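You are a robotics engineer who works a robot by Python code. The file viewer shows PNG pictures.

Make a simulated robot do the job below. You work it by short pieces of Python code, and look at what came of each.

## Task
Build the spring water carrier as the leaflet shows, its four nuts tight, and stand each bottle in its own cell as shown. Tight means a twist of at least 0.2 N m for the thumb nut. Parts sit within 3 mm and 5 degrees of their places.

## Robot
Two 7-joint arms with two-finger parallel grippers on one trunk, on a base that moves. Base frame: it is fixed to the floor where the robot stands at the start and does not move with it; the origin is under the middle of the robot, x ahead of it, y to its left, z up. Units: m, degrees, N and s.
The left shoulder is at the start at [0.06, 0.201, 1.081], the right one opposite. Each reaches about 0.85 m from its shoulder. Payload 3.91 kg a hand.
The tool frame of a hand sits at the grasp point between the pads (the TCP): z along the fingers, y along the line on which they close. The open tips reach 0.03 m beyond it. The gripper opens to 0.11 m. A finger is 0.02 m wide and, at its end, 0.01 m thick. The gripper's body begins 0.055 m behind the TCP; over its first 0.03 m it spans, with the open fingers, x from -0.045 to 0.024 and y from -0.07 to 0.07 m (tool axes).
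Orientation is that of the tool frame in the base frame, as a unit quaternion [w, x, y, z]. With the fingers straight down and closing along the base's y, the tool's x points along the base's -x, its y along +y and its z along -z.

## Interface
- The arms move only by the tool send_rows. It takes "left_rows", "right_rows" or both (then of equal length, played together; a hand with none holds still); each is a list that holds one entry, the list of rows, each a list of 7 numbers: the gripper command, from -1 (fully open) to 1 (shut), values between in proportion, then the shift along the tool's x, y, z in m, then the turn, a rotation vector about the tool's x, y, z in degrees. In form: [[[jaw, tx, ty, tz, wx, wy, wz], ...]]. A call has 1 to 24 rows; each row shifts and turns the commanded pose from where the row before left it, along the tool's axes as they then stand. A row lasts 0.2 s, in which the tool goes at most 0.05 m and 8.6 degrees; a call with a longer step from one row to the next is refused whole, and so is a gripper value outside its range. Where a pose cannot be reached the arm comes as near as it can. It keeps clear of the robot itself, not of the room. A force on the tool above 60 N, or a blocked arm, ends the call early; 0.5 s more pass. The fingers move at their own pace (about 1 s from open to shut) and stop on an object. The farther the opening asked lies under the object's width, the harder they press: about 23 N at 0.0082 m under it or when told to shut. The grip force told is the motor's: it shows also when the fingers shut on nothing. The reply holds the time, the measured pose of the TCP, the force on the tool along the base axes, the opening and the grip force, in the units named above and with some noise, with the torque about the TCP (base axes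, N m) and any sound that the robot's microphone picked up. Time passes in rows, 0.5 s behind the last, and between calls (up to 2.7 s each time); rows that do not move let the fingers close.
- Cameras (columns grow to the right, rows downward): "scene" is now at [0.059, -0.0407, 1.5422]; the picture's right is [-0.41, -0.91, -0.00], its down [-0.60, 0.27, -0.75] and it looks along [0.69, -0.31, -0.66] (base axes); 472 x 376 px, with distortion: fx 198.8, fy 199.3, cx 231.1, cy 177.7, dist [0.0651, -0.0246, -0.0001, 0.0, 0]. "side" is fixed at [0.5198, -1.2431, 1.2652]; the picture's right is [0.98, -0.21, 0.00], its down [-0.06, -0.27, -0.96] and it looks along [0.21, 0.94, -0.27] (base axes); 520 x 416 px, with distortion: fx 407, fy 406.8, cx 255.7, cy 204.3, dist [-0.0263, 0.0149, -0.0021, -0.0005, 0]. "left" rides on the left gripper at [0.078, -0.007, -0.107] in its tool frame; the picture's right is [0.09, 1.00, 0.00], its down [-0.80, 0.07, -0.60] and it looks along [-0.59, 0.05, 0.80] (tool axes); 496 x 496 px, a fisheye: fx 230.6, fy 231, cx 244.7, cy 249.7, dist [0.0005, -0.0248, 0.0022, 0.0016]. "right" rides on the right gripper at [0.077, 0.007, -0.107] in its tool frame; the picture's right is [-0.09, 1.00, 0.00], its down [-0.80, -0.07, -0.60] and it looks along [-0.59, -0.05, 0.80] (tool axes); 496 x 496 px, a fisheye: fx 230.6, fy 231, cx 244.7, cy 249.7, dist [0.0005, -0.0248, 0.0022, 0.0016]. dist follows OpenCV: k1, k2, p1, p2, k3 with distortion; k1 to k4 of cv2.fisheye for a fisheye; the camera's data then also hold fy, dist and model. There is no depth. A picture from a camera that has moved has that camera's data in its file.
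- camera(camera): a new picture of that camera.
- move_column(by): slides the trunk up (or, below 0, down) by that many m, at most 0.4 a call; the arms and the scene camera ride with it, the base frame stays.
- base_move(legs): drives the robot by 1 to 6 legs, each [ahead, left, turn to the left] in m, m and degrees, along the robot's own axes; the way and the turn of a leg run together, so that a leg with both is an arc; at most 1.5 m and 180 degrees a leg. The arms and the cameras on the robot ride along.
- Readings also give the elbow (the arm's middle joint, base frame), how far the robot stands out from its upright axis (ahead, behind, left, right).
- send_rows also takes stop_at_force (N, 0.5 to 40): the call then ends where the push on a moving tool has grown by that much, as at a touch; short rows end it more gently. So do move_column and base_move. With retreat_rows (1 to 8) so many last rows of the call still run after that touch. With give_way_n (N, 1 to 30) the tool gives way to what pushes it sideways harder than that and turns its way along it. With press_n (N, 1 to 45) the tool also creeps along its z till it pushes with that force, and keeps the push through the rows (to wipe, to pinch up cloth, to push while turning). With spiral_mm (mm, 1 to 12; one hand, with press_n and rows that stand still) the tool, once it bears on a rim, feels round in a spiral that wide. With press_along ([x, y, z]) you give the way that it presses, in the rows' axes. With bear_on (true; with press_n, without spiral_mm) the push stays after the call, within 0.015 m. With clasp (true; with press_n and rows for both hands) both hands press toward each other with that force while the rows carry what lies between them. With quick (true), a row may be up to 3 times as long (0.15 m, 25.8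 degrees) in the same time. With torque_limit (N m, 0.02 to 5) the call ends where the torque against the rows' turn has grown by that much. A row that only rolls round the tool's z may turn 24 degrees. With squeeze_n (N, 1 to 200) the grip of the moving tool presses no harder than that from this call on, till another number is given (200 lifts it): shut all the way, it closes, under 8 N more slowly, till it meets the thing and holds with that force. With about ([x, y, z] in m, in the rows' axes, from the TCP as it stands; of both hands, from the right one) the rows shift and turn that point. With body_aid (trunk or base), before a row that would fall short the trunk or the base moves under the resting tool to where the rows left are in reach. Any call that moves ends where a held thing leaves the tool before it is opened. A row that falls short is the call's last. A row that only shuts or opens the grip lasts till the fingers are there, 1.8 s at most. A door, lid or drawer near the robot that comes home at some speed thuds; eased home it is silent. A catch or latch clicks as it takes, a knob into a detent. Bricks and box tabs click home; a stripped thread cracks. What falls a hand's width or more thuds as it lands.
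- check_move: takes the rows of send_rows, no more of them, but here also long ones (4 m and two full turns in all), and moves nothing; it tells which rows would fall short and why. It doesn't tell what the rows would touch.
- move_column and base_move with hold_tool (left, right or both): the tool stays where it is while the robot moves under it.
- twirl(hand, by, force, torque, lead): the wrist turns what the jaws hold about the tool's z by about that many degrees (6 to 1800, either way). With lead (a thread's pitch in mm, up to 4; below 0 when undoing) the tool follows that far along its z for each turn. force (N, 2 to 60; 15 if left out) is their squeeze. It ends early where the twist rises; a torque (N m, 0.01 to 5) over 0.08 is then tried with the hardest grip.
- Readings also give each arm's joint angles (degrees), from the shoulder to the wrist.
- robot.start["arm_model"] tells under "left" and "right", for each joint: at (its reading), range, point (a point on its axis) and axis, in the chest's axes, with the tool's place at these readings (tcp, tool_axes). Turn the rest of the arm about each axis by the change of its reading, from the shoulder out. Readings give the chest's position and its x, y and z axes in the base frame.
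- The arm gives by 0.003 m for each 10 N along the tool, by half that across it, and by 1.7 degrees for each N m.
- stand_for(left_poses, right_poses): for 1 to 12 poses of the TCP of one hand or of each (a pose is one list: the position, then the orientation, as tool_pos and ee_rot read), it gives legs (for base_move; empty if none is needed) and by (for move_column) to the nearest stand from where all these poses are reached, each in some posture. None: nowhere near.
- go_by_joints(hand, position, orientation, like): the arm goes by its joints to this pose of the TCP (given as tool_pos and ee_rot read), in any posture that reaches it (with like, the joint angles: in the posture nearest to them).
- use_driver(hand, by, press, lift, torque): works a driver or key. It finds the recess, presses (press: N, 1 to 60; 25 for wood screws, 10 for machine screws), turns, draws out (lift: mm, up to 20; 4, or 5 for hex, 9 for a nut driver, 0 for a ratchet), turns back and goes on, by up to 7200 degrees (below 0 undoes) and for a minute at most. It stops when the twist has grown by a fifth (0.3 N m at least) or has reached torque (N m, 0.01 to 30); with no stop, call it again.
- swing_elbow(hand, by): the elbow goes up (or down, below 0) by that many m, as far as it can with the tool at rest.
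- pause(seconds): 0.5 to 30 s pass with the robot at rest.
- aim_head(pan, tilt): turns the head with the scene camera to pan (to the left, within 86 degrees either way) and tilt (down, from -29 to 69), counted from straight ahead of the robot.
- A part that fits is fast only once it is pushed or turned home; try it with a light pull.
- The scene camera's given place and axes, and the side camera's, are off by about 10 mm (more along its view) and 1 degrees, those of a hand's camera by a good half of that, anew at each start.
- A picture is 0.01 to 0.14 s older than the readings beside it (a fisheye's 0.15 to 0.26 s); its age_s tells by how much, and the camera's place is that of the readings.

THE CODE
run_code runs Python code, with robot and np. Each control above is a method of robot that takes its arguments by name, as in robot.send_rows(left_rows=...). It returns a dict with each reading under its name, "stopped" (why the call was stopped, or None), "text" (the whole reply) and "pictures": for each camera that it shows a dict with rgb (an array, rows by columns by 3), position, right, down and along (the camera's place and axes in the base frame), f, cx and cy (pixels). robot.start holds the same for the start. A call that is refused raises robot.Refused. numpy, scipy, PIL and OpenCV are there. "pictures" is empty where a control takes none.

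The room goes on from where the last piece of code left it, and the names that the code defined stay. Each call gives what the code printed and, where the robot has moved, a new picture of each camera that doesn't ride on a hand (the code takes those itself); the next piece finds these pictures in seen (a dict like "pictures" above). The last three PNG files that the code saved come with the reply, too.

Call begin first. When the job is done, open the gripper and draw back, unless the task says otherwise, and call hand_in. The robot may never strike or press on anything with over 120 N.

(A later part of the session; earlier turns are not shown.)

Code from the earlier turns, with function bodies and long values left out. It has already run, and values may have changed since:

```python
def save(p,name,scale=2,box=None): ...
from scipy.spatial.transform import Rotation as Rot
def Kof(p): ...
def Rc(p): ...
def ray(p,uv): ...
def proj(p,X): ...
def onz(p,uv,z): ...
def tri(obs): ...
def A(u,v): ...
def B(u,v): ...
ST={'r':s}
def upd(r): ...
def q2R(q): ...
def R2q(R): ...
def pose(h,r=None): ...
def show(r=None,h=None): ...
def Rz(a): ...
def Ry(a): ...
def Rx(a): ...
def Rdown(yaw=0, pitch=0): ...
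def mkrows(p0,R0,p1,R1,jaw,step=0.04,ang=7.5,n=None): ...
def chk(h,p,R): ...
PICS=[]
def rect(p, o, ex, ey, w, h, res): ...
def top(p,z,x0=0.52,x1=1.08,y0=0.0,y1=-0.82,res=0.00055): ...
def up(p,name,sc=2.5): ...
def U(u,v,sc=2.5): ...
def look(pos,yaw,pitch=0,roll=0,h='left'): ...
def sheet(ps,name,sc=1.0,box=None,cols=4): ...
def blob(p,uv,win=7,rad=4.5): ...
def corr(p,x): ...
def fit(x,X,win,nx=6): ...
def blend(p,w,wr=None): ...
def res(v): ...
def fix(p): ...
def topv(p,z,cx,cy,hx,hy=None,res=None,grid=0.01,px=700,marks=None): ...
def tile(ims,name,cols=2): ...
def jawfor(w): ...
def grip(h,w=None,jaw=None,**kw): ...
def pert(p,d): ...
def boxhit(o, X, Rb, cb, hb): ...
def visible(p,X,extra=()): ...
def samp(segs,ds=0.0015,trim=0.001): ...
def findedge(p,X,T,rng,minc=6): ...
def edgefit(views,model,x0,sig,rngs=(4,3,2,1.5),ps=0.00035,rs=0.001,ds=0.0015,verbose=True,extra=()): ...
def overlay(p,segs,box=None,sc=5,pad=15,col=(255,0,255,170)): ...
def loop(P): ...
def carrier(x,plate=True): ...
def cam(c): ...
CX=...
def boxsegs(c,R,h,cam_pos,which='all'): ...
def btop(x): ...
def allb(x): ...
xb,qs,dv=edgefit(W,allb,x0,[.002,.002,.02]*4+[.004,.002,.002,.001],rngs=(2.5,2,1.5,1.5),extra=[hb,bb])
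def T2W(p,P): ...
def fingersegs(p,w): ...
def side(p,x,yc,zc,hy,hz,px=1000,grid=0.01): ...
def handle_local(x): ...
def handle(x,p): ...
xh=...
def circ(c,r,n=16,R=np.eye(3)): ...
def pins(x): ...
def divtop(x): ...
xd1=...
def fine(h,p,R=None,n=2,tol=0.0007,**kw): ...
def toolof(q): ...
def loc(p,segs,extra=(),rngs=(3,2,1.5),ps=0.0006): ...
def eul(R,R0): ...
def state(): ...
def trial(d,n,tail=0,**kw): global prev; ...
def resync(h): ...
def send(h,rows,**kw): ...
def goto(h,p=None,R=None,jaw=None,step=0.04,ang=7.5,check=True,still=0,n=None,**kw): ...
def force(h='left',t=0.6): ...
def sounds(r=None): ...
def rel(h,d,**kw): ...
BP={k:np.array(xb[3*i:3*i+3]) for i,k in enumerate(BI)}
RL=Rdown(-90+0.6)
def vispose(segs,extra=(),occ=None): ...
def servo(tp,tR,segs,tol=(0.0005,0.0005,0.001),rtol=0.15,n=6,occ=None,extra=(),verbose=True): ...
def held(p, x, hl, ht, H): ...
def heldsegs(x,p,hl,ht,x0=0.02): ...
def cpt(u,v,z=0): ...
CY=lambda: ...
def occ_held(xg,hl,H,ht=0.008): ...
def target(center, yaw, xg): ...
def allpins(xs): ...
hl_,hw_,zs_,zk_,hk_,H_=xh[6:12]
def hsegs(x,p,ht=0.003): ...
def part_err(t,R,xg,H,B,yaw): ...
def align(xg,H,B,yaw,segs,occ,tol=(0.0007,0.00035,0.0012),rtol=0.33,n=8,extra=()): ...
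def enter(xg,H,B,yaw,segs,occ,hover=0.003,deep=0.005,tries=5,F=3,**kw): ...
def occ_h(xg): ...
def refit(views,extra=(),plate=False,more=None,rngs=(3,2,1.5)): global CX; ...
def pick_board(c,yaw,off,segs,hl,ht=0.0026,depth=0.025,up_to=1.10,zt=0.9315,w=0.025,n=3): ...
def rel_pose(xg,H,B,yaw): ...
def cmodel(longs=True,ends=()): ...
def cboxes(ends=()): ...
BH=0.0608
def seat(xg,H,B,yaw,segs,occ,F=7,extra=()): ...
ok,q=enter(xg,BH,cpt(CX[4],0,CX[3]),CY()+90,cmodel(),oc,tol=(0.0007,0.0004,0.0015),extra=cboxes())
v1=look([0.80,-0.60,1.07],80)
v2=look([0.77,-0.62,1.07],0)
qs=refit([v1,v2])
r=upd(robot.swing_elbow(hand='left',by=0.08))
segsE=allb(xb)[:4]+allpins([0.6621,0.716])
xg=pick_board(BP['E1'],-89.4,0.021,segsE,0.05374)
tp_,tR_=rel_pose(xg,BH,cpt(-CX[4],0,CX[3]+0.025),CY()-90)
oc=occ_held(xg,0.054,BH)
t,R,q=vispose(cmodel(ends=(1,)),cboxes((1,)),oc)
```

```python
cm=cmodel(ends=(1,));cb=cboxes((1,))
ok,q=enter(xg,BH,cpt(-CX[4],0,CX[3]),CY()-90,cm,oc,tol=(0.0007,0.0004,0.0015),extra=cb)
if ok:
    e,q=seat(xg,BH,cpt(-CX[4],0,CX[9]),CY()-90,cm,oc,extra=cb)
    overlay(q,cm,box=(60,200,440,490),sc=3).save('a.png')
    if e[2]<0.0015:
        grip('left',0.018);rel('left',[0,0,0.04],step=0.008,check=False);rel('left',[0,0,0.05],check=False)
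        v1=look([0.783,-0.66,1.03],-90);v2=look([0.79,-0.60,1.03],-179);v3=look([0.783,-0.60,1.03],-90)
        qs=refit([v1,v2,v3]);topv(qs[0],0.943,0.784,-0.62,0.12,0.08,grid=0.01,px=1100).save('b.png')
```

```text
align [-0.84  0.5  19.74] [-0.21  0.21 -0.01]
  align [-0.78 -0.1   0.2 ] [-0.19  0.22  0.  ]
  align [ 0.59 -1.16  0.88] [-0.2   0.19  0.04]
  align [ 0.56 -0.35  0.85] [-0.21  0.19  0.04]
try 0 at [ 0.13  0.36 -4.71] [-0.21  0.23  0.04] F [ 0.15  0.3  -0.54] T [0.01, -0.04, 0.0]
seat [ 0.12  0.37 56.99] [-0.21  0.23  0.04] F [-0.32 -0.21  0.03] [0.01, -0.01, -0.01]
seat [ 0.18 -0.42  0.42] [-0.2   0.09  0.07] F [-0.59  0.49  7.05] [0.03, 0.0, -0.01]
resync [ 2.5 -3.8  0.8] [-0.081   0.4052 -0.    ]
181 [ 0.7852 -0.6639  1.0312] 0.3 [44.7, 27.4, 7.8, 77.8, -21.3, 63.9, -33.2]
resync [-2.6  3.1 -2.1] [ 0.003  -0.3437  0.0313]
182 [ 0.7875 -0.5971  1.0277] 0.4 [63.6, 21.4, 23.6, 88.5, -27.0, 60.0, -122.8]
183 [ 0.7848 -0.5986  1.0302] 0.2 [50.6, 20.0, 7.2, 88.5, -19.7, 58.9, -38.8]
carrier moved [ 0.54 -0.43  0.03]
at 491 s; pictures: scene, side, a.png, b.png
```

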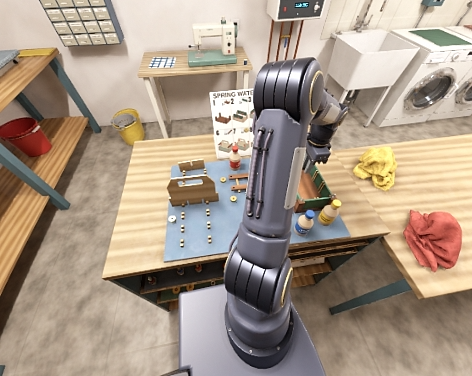

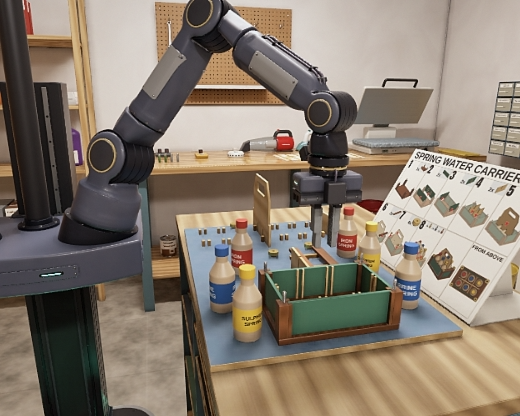

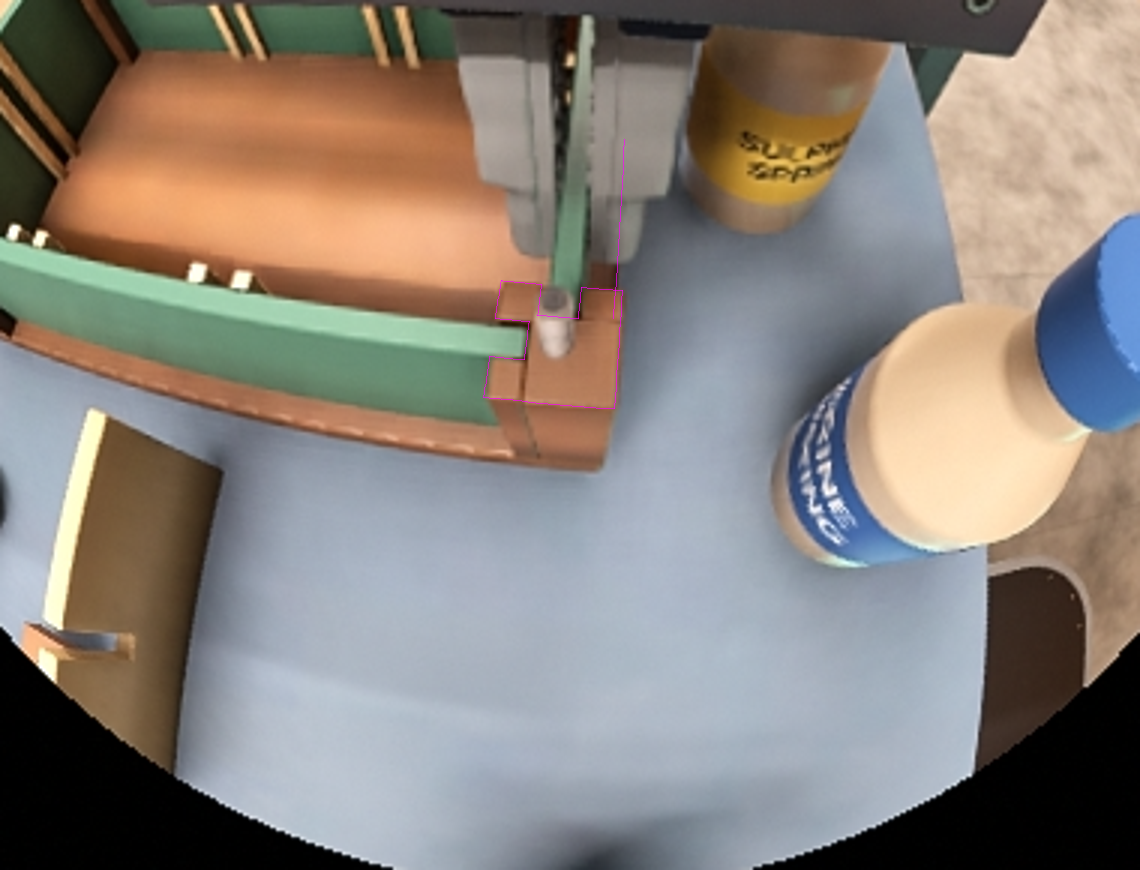

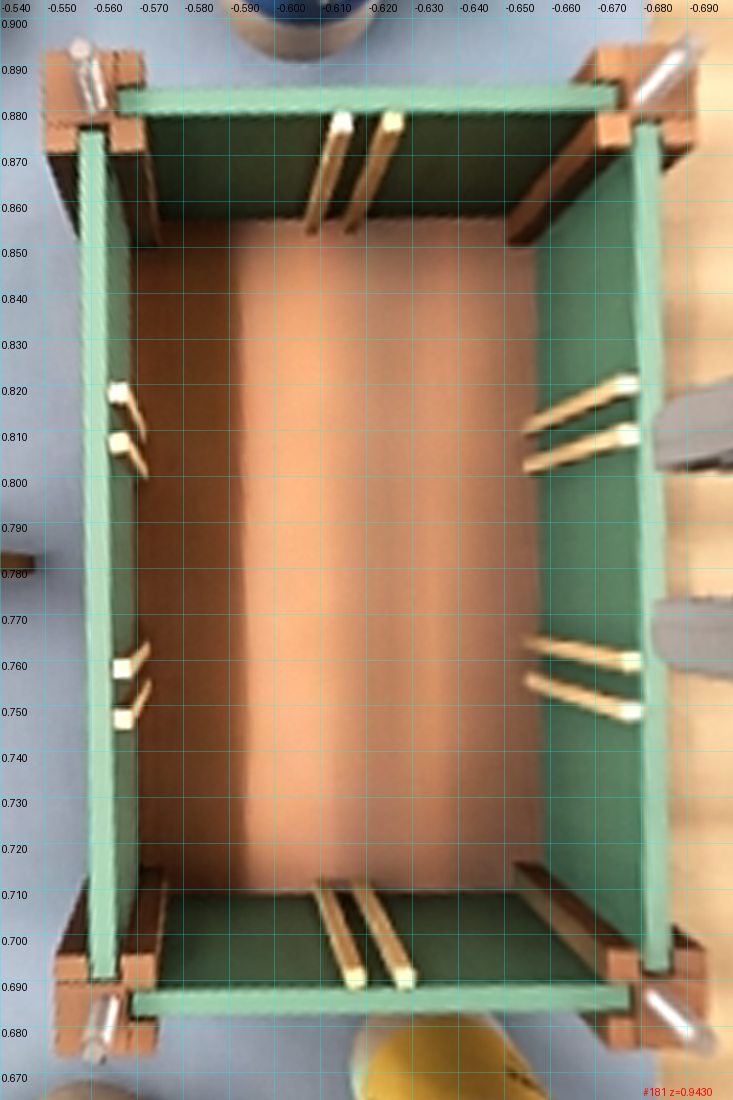

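```python
def walls(x,parts=('wall','rib'),C=None):
    # x: for L(+v),R(-v),F(+u),N(-u): along, across offsets ; ztop, zrib, pitch, gap/2, ribw, ribd, ht
    zt,zr,pit,g,rw,rd,ht=x[8:15]; S=[]
    for i,(ax,sg) in enumerate(((0,1),(0,-1),(1,1),(1,-1))):
        al,ac=x[2*i],x[2*i+1]; d=(CX[5] if ax==0 else CX[4])*sg+ac; hl=0.083 if ax==0 else 0.046
        P=(lambda a,b,z: cpt(a+al,d+b,z)) if ax==0 else (lambda a,b,z: cpt(d+b,a+al,z))
        if 'wall' in parts: S+=[(P(-hl,sg*ht,zt),P(hl,sg*ht,zt))]+[(P(a0,-sg*ht,zt),P(a1,-sg*ht,zt)) for a0,a1 in(((-hl,-0.04),(-0.02,0.02),(0.04,hl)) if ax==0 else((-hl,-0.01),(0.01,hl)))]
        if 'rib' in parts:
            for c in((-pit,pit) if ax==0 else(0,)):
                for s2 in(-1,1):
                    S+=loop([P(c+s2*a,-sg*b,zr) for a,b in((g,0.003),(g+rw,0.003),(g+rw,0.003+rd),(g,0.003+rd))])[1:]
    return S
def fitwalls(views,x0,extra=()):
    return edgefit(views,lambda x:walls(x)+carrier(CX,False),x0,[.001,.0006]*4+[.002,.002,.0005,.0003,.0005,.0005,.0003],rngs=(2,1.5,1.5),ps=0.0005,extra=extra)
WX,qs,dv=fitwalls([v1,v2,v3],[0]*8+[0.9425,0.9415,0.030,0.0035,0.004,0.004,0.0026])
print((WX[:8]*1000).round(2))
tile([overlay(q,walls(WX),sc=3.5,pad=5) for q in qs[:2]],'a.png',1)
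```

```text
x [-0.00042, 0.00041, 4e-05, -0.00027, 0.00045, -0.00023, 0.00012, 0.00051, 0.94391, 0.94389, 0.02997, 0.00329, 0.00422, 0.00401, 0.0027]
sd [0.0001, 6e-05, 0.00016, 0.00013, 0.00015, 9e-05, 0.0002, 0.00013, 0.00021, 0.00029, 8e-05, 8e-05, 0.00011, 0.00011, 3e-05] n [672, 457, 619] med 0.23
[-0.42  0.41  0.04 -0.27  0.45 -0.23  0.12  0.51]
at 491 s; pictures: a.png
```

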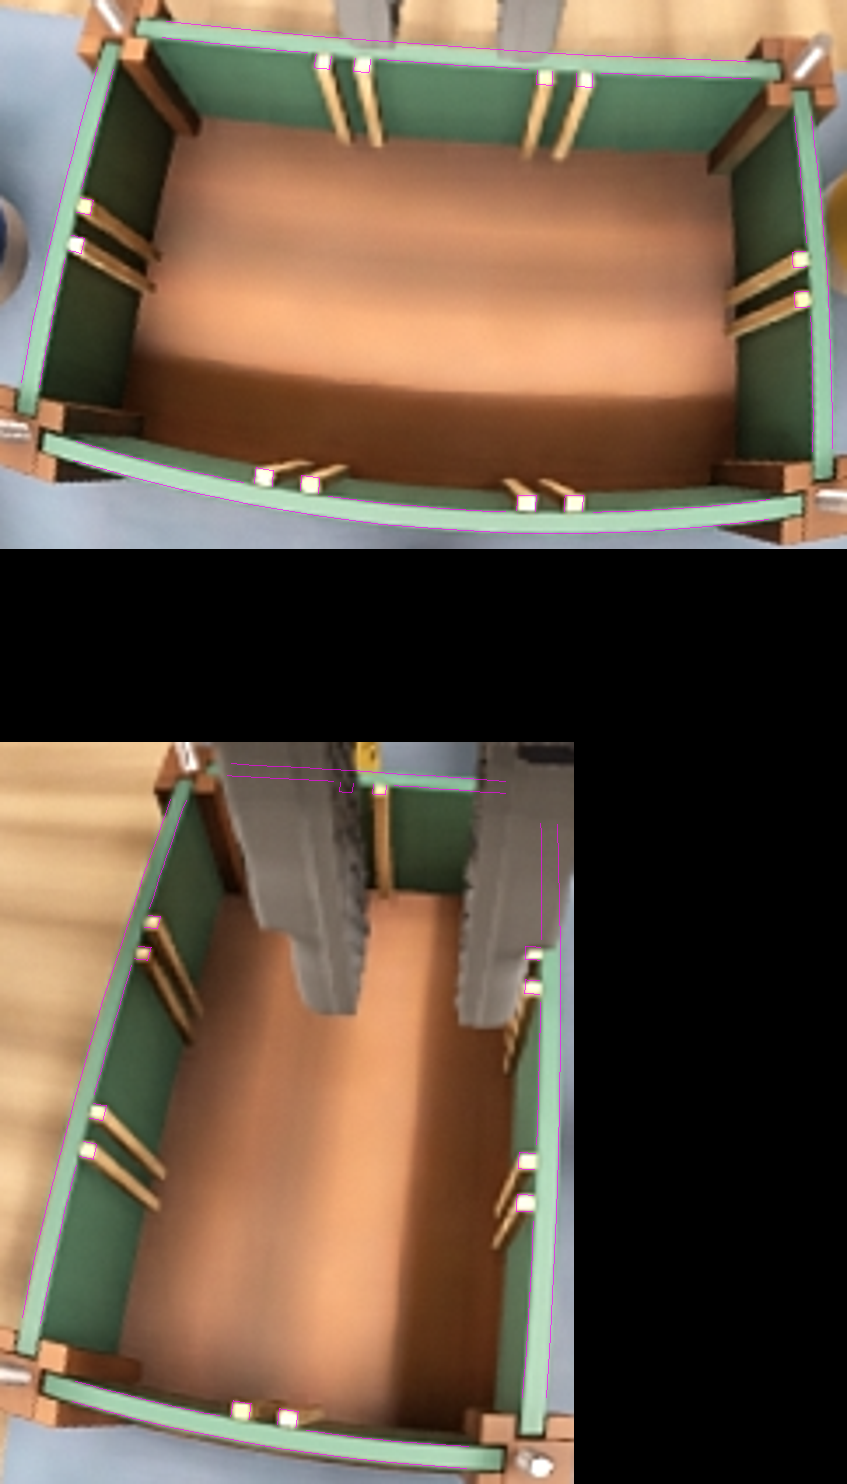

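```python
def rail(c,yaw,z,hl,hw,hp,hr,holes=True):
    R=Rz(np.degrees(yaw));c=np.array([c[0],c[1],z])
    S=loop([c+R@np.array([a*hw,b*hl,0]) for a,b in((1,1),(1,-1),(-1,-1),(-1,1))])
    if holes:
        for sg in(-1,1): S+=circ(c+R@np.array([0,sg*hp,0]),hr,8)
    return S
def rails(x): return rail(x[0:2],x[2],*x[6:11])+rail(x[3:5],x[5],*x[6:11])
xr2,qs,_=edgefit([PICS[i] for i in(8,9,10,11,12,16,17,18,20)],rails,[0.8794,-0.3883,0.01,0.8175,-0.3913,0.008,0.8883,0.071,0.011,0.060,0.0035],[.001,.001,.01]*2+[.002,.002,.001,.0005,.001],rngs=(2,1.5,1.5))
overlay(qs[2],rails(xr2),sc=5).save('b.png')
segsD=divtop(xd1)+rails(xr2)
yD=-90+np.degrees(xd1[2])
goto('left',[0.7819,-0.4775,1.04],Rdown(yD),step=0.03)
xg=pick_board(xd1[:2],yD,0.0,segsD,0.0564,ht=0.003,up_to=1.06,n=4)
```

```text
x [0.87928, -0.38829, 0.00989, 0.81761, -0.39124, 0.00944, 0.8887, 0.07081, 0.0107, 0.06003, 0.00372]
sd [0.00021, 0.00017, 0.0009, 0.00016, 0.00017, 0.00084, 0.00061, 0.00014, 4e-05, 0.00013, 4e-05] n [220, 220, 220, 220, 220, 220, 220, 220, 220] med 0.2
  servo [ 0.09 -0.2   0.06] [0.13 0.05 0.05]
  servo [-0.16  0.88 -0.08] [0.12 0.02 0.02]
[ 0.08 -0.12 -0.02]
left p [ 0.7829 -0.477   0.9355] z [-0.001  0.001 -1.   ] yaw -90.7 F [-0.1, -0.1, 0.3] T [0.01, 0.03, -0.03] w 0.0053 gf 23.0 q [65.9, 20.4, 3.4, 105.9, -17.2, 37.0, -54.1]
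ox,oz -0.0013745752836187453 0.004676199503420797
[-0.32  0.39  0.15]
x [-0.00129, -2e-05, 0.0048, 1e-05, -0.00021, -0.00013]
sd [0.00019, 9e-05, 0.0003, 0.001, 0.002, 0.00186] n [54] med 0.5
at 504 s; pictures: scene, side, b.png, a.png
```

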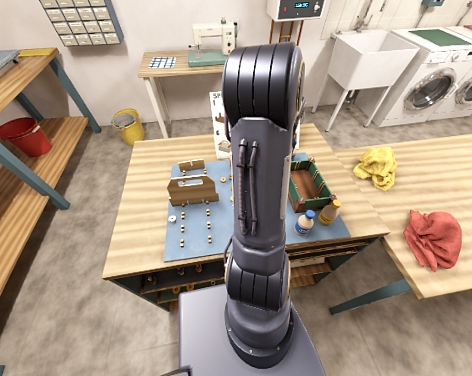

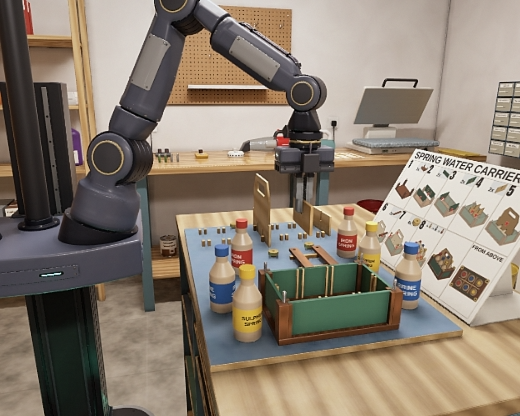

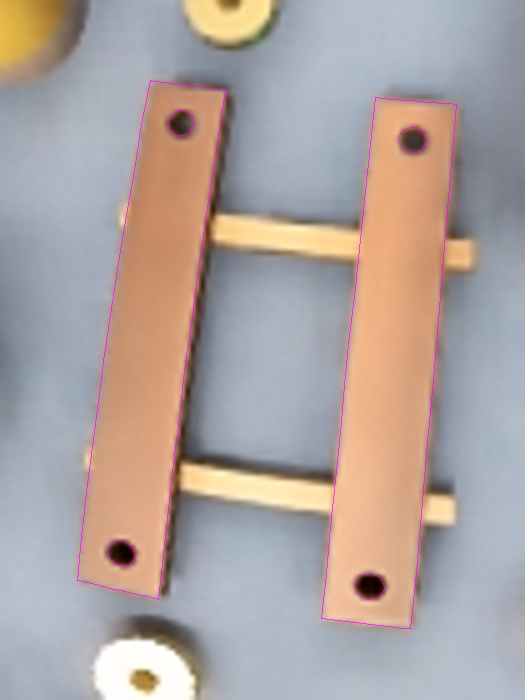

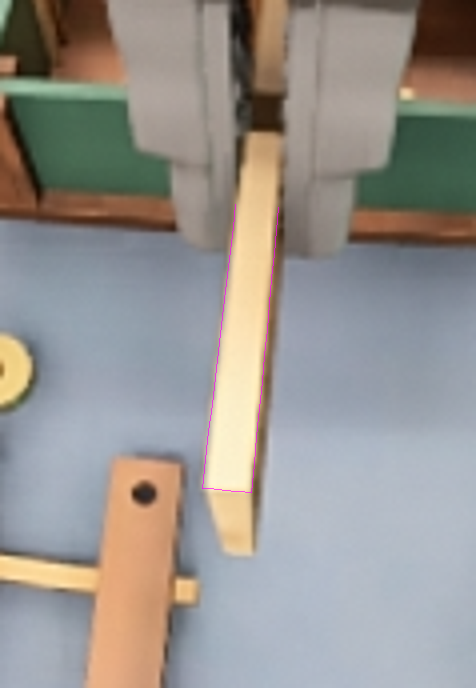

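```python
def full(): return walls(WX)+carrier(CX,False)
def divtarget(sg):
    u=sg*WX[10]+(WX[0]+WX[2])/2; v=(WX[1]+WX[3])/2; dy=-np.degrees((WX[0]-WX[2])/0.112)
    return u,v,CY()+dy-90
u,v,yw=divtarget(-1);print(u,v,yw)
tp_,tR_=rel_pose(xg,BH,cpt(u,v,WX[9]+0.02),yw)
goto('left',[tp_[0],tp_[1],1.06],tR_,step=0.02);goto('left',tp_,tR_,step=0.01)
oc=occ_held(xg,0.0564,BH,0.004)
ok,q=enter(xg,BH,cpt(u,v,WX[9]),yw,full(),oc,tol=(0.0006,0.00035,0.0015),tries=4)
overlay(q,full(),box=(60,200,440,490),sc=3).save('a.png');print(ok)
```

```text
-0.030160113527291466 7.002132272171345e-05 -89.08959543186629
  align [-0.06  0.72 16.66] [-0.34 -0.12  0.04]
  align [-0.59 -1.52  1.81] [0.25 0.01 0.02]
  align [-0.29 -0.6   0.67] [0.17 0.04 0.04]
  align [-0.3  -0.58  0.7 ] [0.16 0.04 0.03]
  align [ 0.78 -0.23 -0.06] [ 0.17 -0.01  0.04]
  align [0.78 0.31 0.02] [0.17 0.   0.04]
  align [0.77 0.92 0.07] [ 0.17 -0.01  0.03]
  align [-0.51  0.08  0.28] [0.21 0.03 0.04]
try 0 at [-0.28 -0.54 -5.06] [ 0.2  -0.01  0.03] F [-0.31  0.01  0.03] T [0.03, 0.02, 0.03]
True
at 519 s; pictures: scene, side, a.png
```

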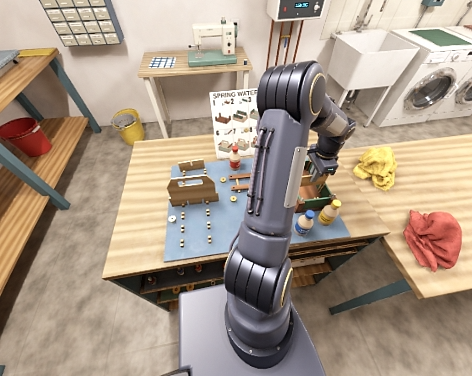

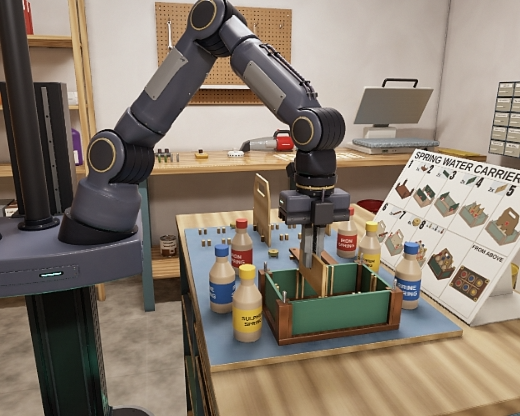

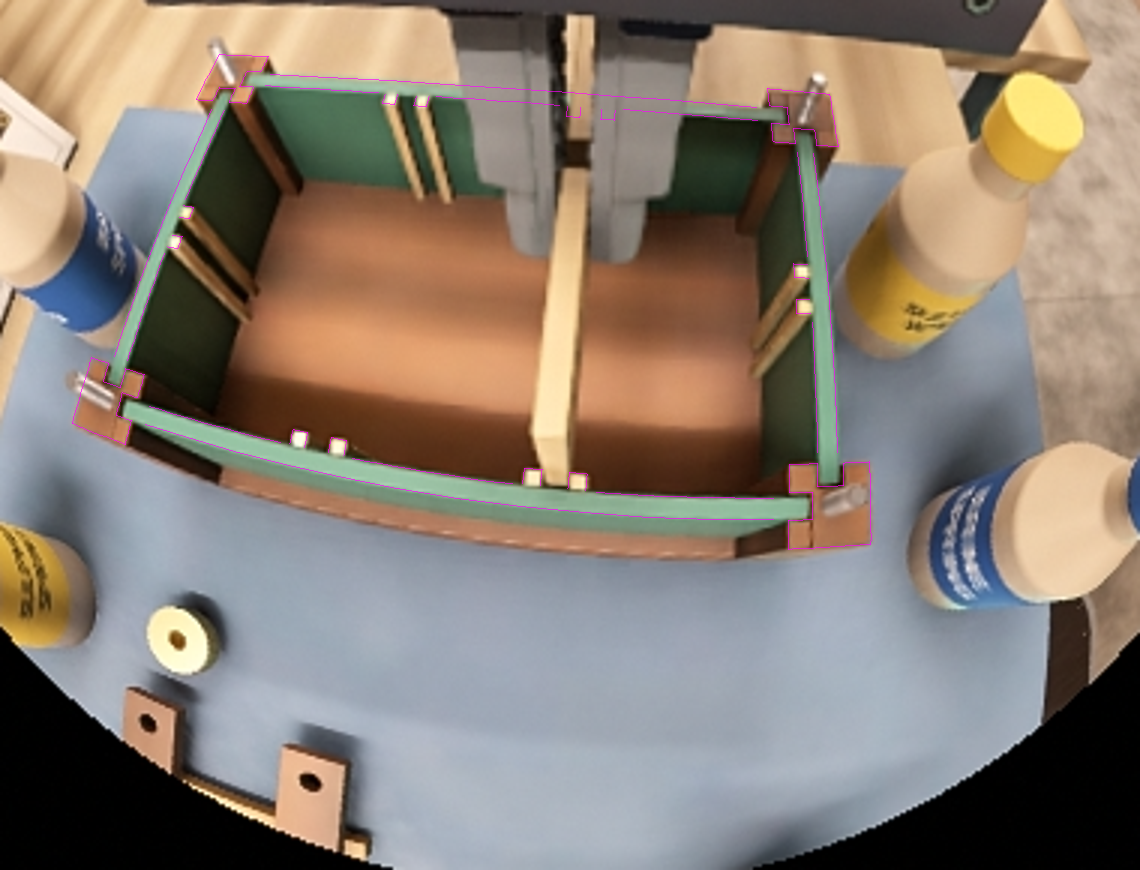

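```python
e,q=seat(xg,BH,cpt(u,v,CX[9]),yw,full(),oc)
if e[2]<0.0015:
    grip('left',0.018);rel('left',[0,0,0.04],step=0.008,check=False);rel('left',[0,0,0.07],check=False)
    p=cam('left');up(p,'b.png',1.6)
    goto('left',[0.88,-0.36,1.10],RL,step=0.03)
    w1=look([0.955,-0.19,1.07],-88);w2=look([0.92,-0.17,1.01],-88);w3=look([0.975,-0.16,1.01],-88)
    xd2,qs,_=edgefit([w1,w2,w3],divtop,[0.95635,-0.1572,0.0827,0.9315,0.0564,0.003,0.0035],[.002,.002,.02,.0005,.0003,.0003,.0003],rngs=(3,2,1.5))
    overlay(qs[2],divtop(xd2),sc=3,pad=50).save('a.png')
```

```text
seat [-0.26 -0.53 56.23] [ 0.2  -0.01  0.04] F [ 0.41 -0.28 -0.3 ] [-0.05, 0.0, 0.04]
seat [-0.36 -0.72 -0.13] [0.2  0.07 0.05] F [-0.09  0.11 -0.58] [-0.01, -0.01, -0.03]
200 [ 0.9561 -0.1903  1.068 ] 0.1 [100.8, 28.8, -4.7, 56.9, 7.5, 75.1, -106.2]
201 [ 0.9205 -0.169   1.0077] 0.1 [103.5, 28.0, -4.7, 70.6, 9.1, 62.6, -111.1]
202 [ 0.9748 -0.162   1.0103] 0.1 [103.2, 37.5, -4.8, 52.0, 9.0, 71.5, -108.8]
x [0.95634, -0.1567, 0.08121, 0.93146, 0.05637, 0.0031, 0.00333]
sd [0.00024, 0.0003, 0.00164, 0.00045, 0.00018, 4e-05, 0.00014] n [116, 80, 74] med 0.25
at 539 s; pictures: scene, side, b.png, a.png
```

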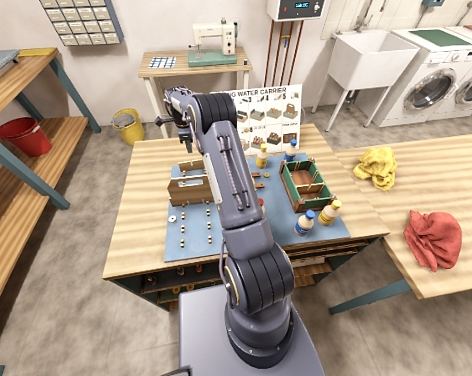

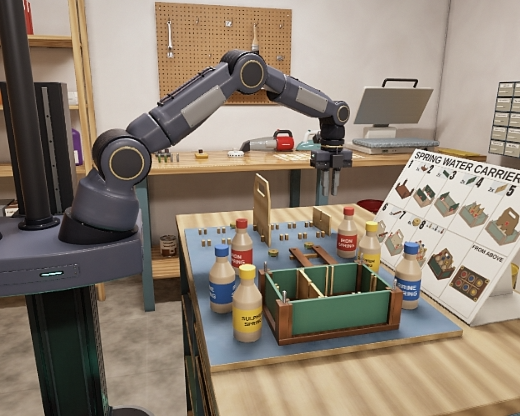

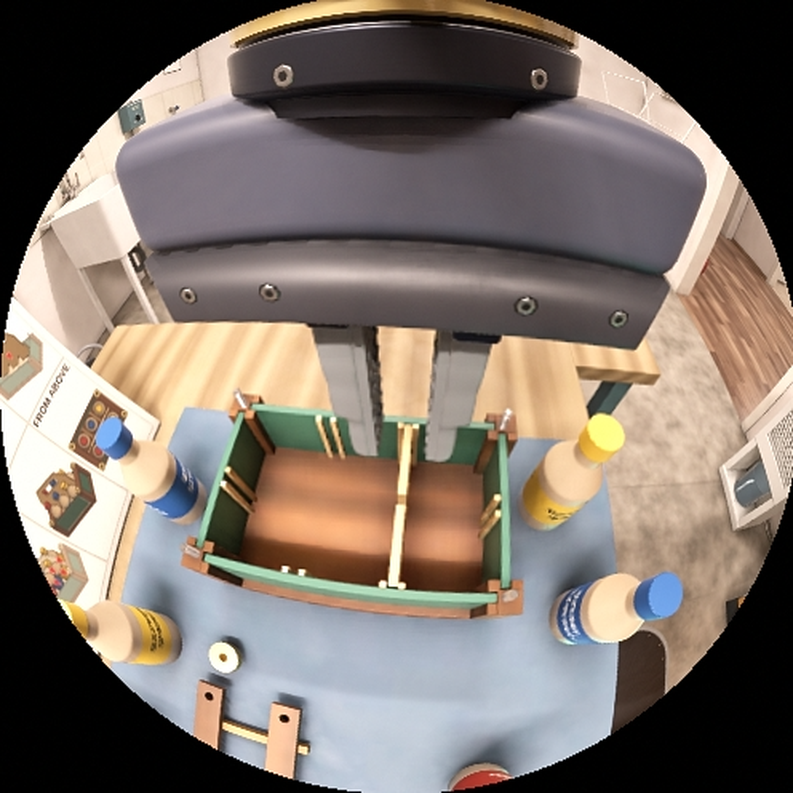

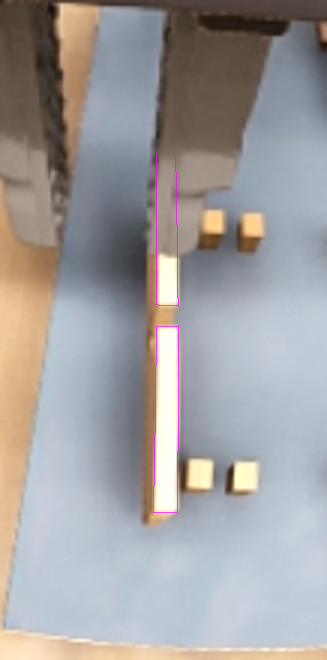

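```python
segsD=divtop(xd2)+allpins([0.8239,0.8778,0.9317])
yD=-90+np.degrees(xd2[2])
xg=pick_board(xd2[:2],yD,0.0,segsD,0.0564,ht=0.003,up_to=1.09,n=4)
goto('left',[0.87,-0.30,1.09],step=0.03)
u,v,yw=divtarget(1)
tp_,tR_=rel_pose(xg,BH,cpt(u,v,WX[9]+0.02),yw)
goto('left',[tp_[0],tp_[1],1.09],tR_,step=0.03);goto('left',tp_,tR_,step=0.012)
upd(robot.pause(seconds=0.5));p=cam('left');oc=occ_held(xg,0.0564,BH,0.004);p['occ']=oc(p)
refit([p]);WX2,qs,_=fitwalls([p],WX);print((WX2[:8]*1000).round(2))
overlay(qs[0],full(),box=(60,200,440,490),sc=3).save('b.png')
```

```text
servo [-0.84  0.17  0.87] [-0.07 -0.22 -0.01]
  servo [ 3.04 -0.25  0.82] [-0.09 -0.23  0.02]
  servo [-0.45  0.52  0.01] [-0.07  0.34  0.06]
[ 0.07 -0.26  0.28]
left p [ 0.9553 -0.1568  0.9361] z [-0.007 -0.002 -1.   ] yaw -85.4 F [0.1, 0.5, -0.2] T [0.01, 0.02, 0.02] w 0.0049 gf 23.1 q [103.4, 40.8, -4.8, 60.1, 10.0, 60.5, -108.2]
ox,oz -0.0007885026991990247 0.005693350062342617
[-0.02 -0.15 -0.18]
x [-0.00097, -6e-05, 0.00577, 1e-05, -0.00016, -0.00053]
sd [0.00017, 8e-05, 0.0003, 0.001, 0.002, 0.00182] n [54] med 0.32
off by [-0.0008 -0.0018  0.0025] 0.3
carrier moved [-0.68 -0.17  0.01]
x [-0.0006, 0.0004, -0.00065, -0.00038, 0.00066, -0.0002, 0.00049, 0.00053, 0.9441, 0.94412, 0.02996, 0.00333, 0.00417, 0.00396, 0.00275]
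sd [0.00017, 0.00011, 0.0003, 0.00037, 0.00033, 0.00023, 0.00034, 0.00034, 0.00054, 0.00063, 0.00016, 0.00013, 0.00018, 0.00016, 5e-05] n [642] med 0.25
[-0.6   0.4  -0.65 -0.38  0.66 -0.2   0.49  0.53]
at 558 s; pictures: scene, side, a.png, b.png
```

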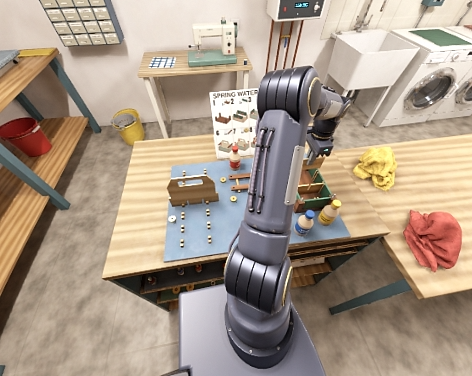

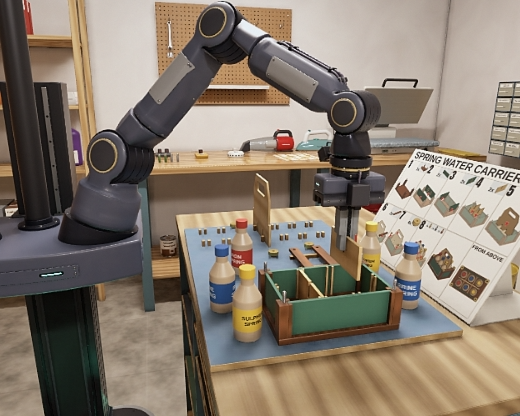

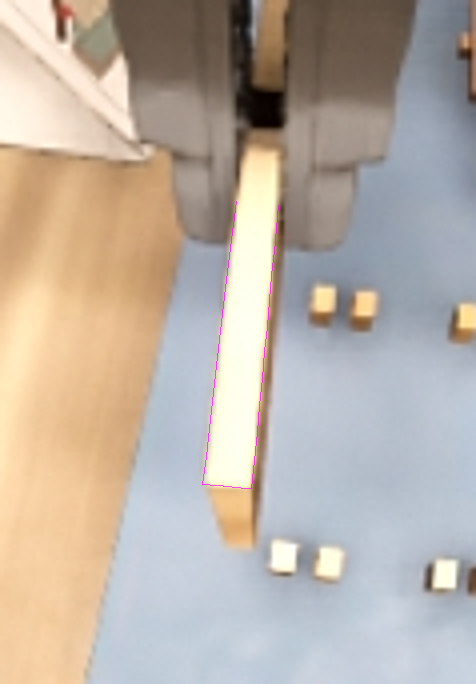

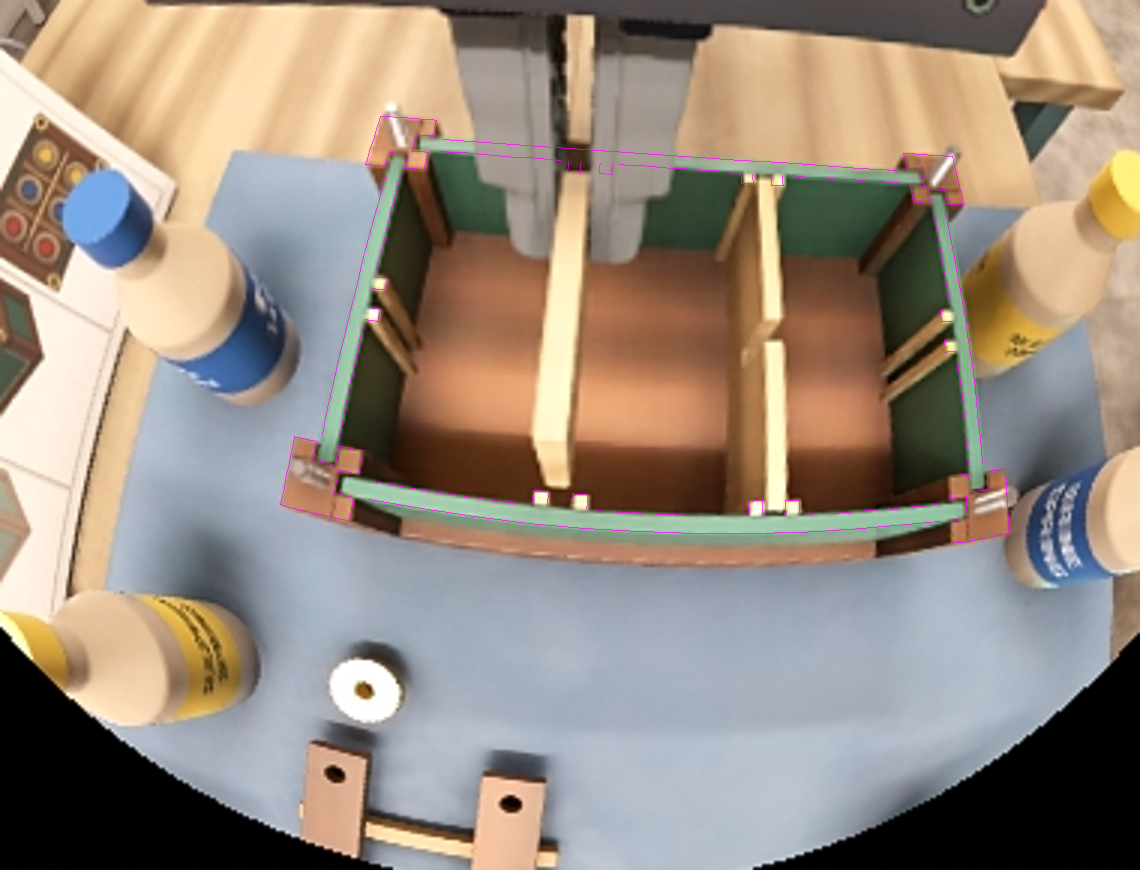

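```python
WX[:8]=WX2[:8];WX[4]=0.00055;WX[6]=0.0003
u,v,yw=divtarget(1); v=0.0002
ok,q=enter(xg,BH,cpt(u,v,WX[9]),yw,full(),oc,tol=(0.0006,0.00035,0.0015),tries=4)
if ok:
    e,q=seat(xg,BH,cpt(u,v,CX[9]),yw,full(),oc)
    if e[2]<0.0015:
        grip('left',0.018);rel('left',[0,0,0.04],step=0.008,check=False);rel('left',[0,0,0.03],check=False)
        v1=look([0.783,-0.69,1.02],-90);v2=look([0.80,-0.625,1.02],-179);v3=look([0.765,-0.615,1.02],-10)
        qs=refit([v1,v2,v3]);topv(qs[0],0.9438,0.784,-0.62,0.12,0.08,grid=0.01,px=1100).save('b.png')
```

```text
align [-1.94  0.52 18.98] [-0.01  0.11 -0.06]
  align [ 0.92  0.29 -0.51] [ 0.11  0.09 -0.06]
  align [-0.15 -0.08 -0.31] [ 0.07  0.07 -0.05]
try 0 at [ 0.38  0.44 -3.74] [ 0.09  0.09 -0.05] F [ 0.09  0.16 -0.59] T [0.0, -0.01, 0.0]
seat [ 0.39  0.44 57.49] [ 0.09  0.09 -0.04] F [ 0.07  0.03 -0.17] [0.01, -0.01, -0.04]
STOPPED stopped in row 6 (left hand): the force on the tool changed by as much as was asked; the commanded pose now lies on the row's line, as far along as the tool got
seat [0.12 1.02 0.1 ] [-0.02  0.11 -0.06] F [0.31 0.13 0.1 ] [0.02, -0.01, 0.0]
215 [ 0.7825 -0.6926  1.0211] 0.4 [44.3, 32.0, 11.4, 73.2, -25.0, 65.1, -29.1]
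216 [ 0.7993 -0.6243  1.0199] 0.5 [63.8, 27.5, 28.5, 81.8, -32.0, 63.6, -119.1]
217 [ 0.7642 -0.615   1.0209] 0.4 [40.3, 21.0, -2.8, 90.2, -16.4, 56.1, 41.9]
carrier moved [-0.23  0.4   0.07]
at 587 s; pictures: scene, side, b.png
```

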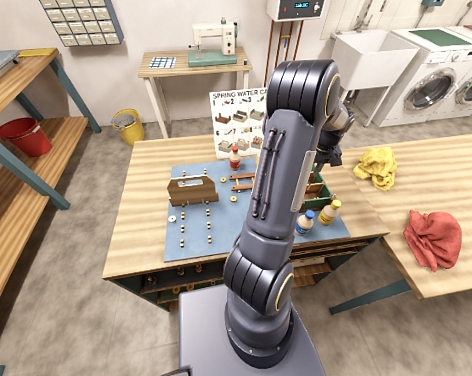

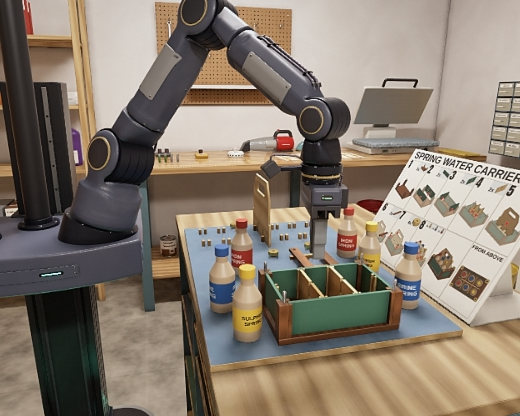

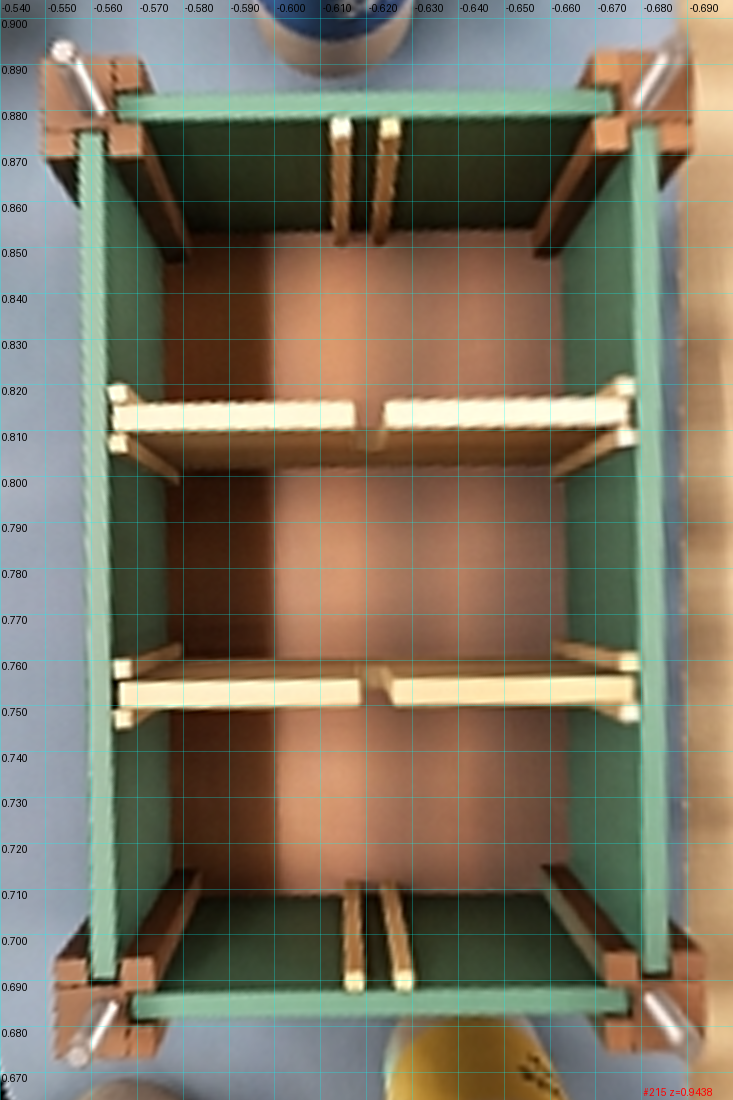

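```python
def divs(x):
    S=[]
    for i in range(2):
        u,v,dy=x[3*i:3*i+3]; c=cpt(u,v); S+=divtop([c[0],c[1],CX[2]+dy,x[6],x[7],x[8],x[9]])
    return S
def fitall(views,WX,DX,extra=()):
    x,qs,dv=edgefit(views,lambda x:walls(x[:15])+divs(x[15:])+carrier(CX,False),np.r_[WX,DX],[.001,.0006]*4+[.002,.002,.0005,.0003,.0005,.0005,.0003]+[.001,.001,.005]*2+[.001,.0005,.0003,.0003],rngs=(2,1.5,1.5),ps=0.0005,extra=extra,verbose=False)
    print('walls',(x[:15]*1000).round(2)); print('divs',(x[15:]*1000).round(2)); return x[:15],x[15:],qs
WX,DX,qs=fitall([v1,v2,v3],WX,[-0.0305,0,0,0.0298,0,0,0.9438,0.0564,0.003,0.0034])
for vv in(v1,v2,v3): fitall([vv],WX,DX)
```

```text
walls [  0.51   0.3    0.4   -0.33   0.4   -0.21   0.03   0.46 943.97 944.14  29.95   3.39   4.08   3.99   2.65]
divs [-29.99  -0.1   -1.21  30.62   0.28  -0.08 943.75  56.18   2.97   3.34]
walls [  0.53   0.4    0.45  -0.31   0.57  -0.17   0.12   0.5  944.   944.38  29.96   3.48   3.96   3.98   2.65]
divs [-30.05  -0.07  -1.76  30.61   0.38  -0.78 943.73  56.16   2.92   3.39]
walls [  0.3    0.27   0.39  -0.11   0.34  -0.22   0.03   0.46 944.16 943.56  30.02   3.24   4.23   3.91   2.66]
divs [-29.85   0.08   0.84  30.69   0.35   1.09 943.63  56.17   3.05   3.32]
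walls [  0.67   0.03   0.36  -0.39   0.4   -0.21  -0.15   0.42 944.1  943.78  29.92   3.39   4.12   3.97   2.65]
divs [-29.94  -0.3   -1.96  30.39   0.05  -1.42 943.65  56.17   3.     3.34]
at 587 s; pictures: none, as the robot has not moved
```

```python
goto('left',[0.77,-0.6,1.12],step=0.03);grip('left',0.04)
goto('left',[0.78,-0.42,1.12],RL,step=0.03)
w1=look([0.82,-0.19,1.11],-89.4);w2=look([0.72,-0.19,1.11],-89.4);w3=look([0.77,-0.1684,1.10],-89.4)
x0=xh.copy();x0[:5]=[0.76994,-0.1684,0.8705,0.0105,0]
print([onz(w,U(*uv),1.042) for w,uv in[]])
best=None
for lean in(-0.05,0,0.05):
    x0[4]=lean
    xx,qs,dv=edgefit([w1,w2,w3],handle,x0,[.0007,.002,.0005,.005,.02,.0001]+[.0001]*9,rngs=(4,3,2,1.5),verbose=False); print(xx[:5])
    tile([overlay(q,handle(xx,q),sc=2) for q in qs],'abc'[int(round(lean/0.05))+1]+'.png',3)
```

```text
218 [ 0.8225 -0.1888  1.1085] 0.3 [79.5, 6.4, -34.0, 88.9, 12.2, 67.4, -117.8]
219 [ 0.7191 -0.1914  1.1091] 0.3 [78.4, -11.3, -33.6, 109.6, 1.5, 61.1, -115.2]
220 [ 0.767  -0.1679  1.1   ] 0.3 [78.2, -0.2, -39.1, 100.0, 10.1, 62.4, -122.8]
[]
[ 0.7678 -0.1698  0.8711  0.0062 -0.0238]
[ 0.77   -0.1691  0.871   0.0107 -0.0011]
[ 0.7691 -0.1678  0.8695  0.0077  0.0456]
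at 598 s; pictures: scene, side, a.png, b.png, c.png
```

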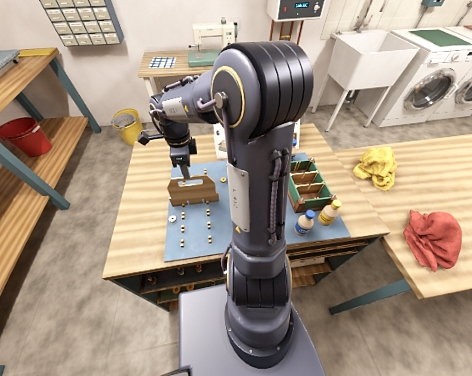

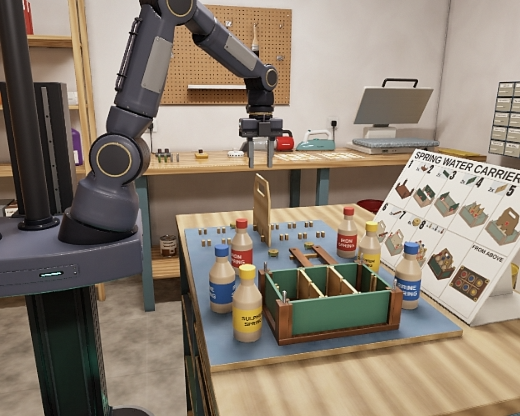

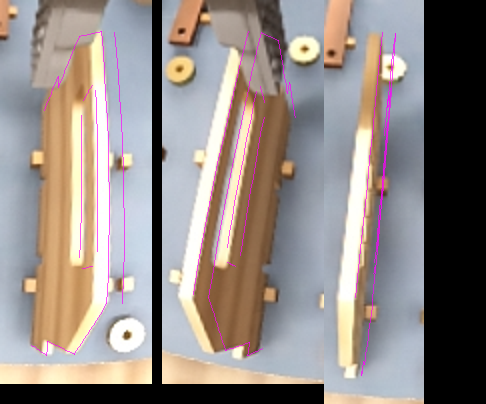

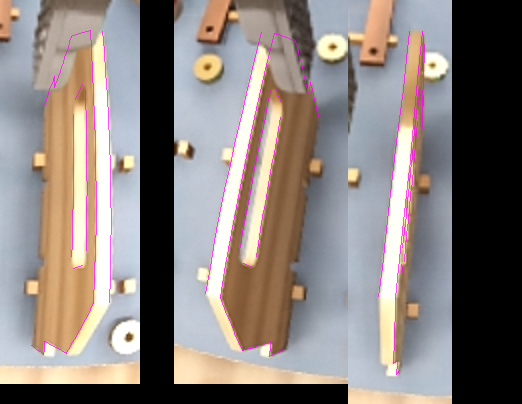

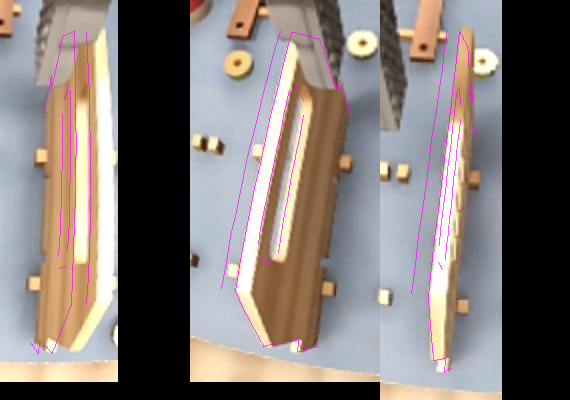

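```python
segsP=allpins([0.6621,0.716,0.8239,0.8778])
t,R,q=servo([0.77,-0.1691,1.095],RL,segsP,n=2,tol=(.0012,.0012,.003),rtol=0.35)
rel('left',np.array([0.77,-0.1691,1.014])-t,step=0.006,stop_at_force=3,check=False)
t,R,q=servo([0.77,-0.1691,1.014],RL,segsP,n=4,tol=(.0005,.001,.002),rtol=0.3)
grip('left',0.014);grip('left',jaw=1.0);print(force());show(h='left')
t,R,q=vispose(segsP)
rv=Rot.from_matrix(R.T@RL).as_rotvec(); o_=R.T@(np.array([0.77,-0.1691,0.871+H_])-t);print(o_,rv)
rel('left',[0,0,0.025],step=0.004,stop_at_force=6,check=False);print(force())
goto('left',[0.77,-0.1691,1.16],step=0.02,check=False)
goto('left',[0.78,-0.42,1.16],step=0.03,check=False)
upd(robot.pause(seconds=0.5));p=cam('left')
xgh,qs,_=edgefit([p],hsegs,[o_[0],0,o_[2],0,rv[1],0],[.0005,.0005,.0004,.003,.001,.003],ps=1e-6,rs=1e-6,rngs=(2,1.5,1.5))
overlay(p,hsegs(xgh,p),sc=5,pad=25).save('a.png')
goto('left',[0.7835,-0.621,1.16],Rdown(0.8),step=0.03);show(h='left')
```

```text
servo [-3.56  0.53  4.27] [ 0.16 -0.09  0.04]
  servo [ 1.26 -0.04  0.68] [-0.38 -0.06  0.06]
  servo [ 1.58 -0.37  0.93] [ 0.17 -0.1   0.04]
  servo [ 0.09 -0.95 -1.52] [ 0.17 -0.08  0.05]
[ 0.22 -0.01 -0.13]
left p [ 0.7699 -0.1688  1.0132] z [-0.     0.003 -1.   ] yaw -89.4 F [-0.2, 0.9, -0.2] T [0.03, 0.0, -0.01] w 0.0056 gf 23.2 q [80.8, 10.9, -38.4, 105.7, 21.1, 49.4, -131.4]
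[ 0.0003 -0.0002 -0.0296] [-0.0003 -0.0019  0.0011]
[-0.02 -0.18 -0.95]
resync [-1.4  1.4  3.6] [0. 0. 0.]
x [0.00055, -5e-05, -0.02902, -0.00113, -0.00185, -0.00026]
sd [0.00021, 8e-05, 0.00037, 0.00066, 0.00097, 0.00144] n [156] med 0.48
left p [ 0.7834 -0.6211  1.1618] z [ 0.002  0.    -1.   ] yaw 0.5 F [0.5, 0.5, -1.0] T [0.02, 0.0, 0.0] w 0.0056 gf 23.8 q [45.1, 14.8, 9.0, 73.0, -18.6, 80.4, 52.2]
at 619 s; pictures: scene, side, a.png
```

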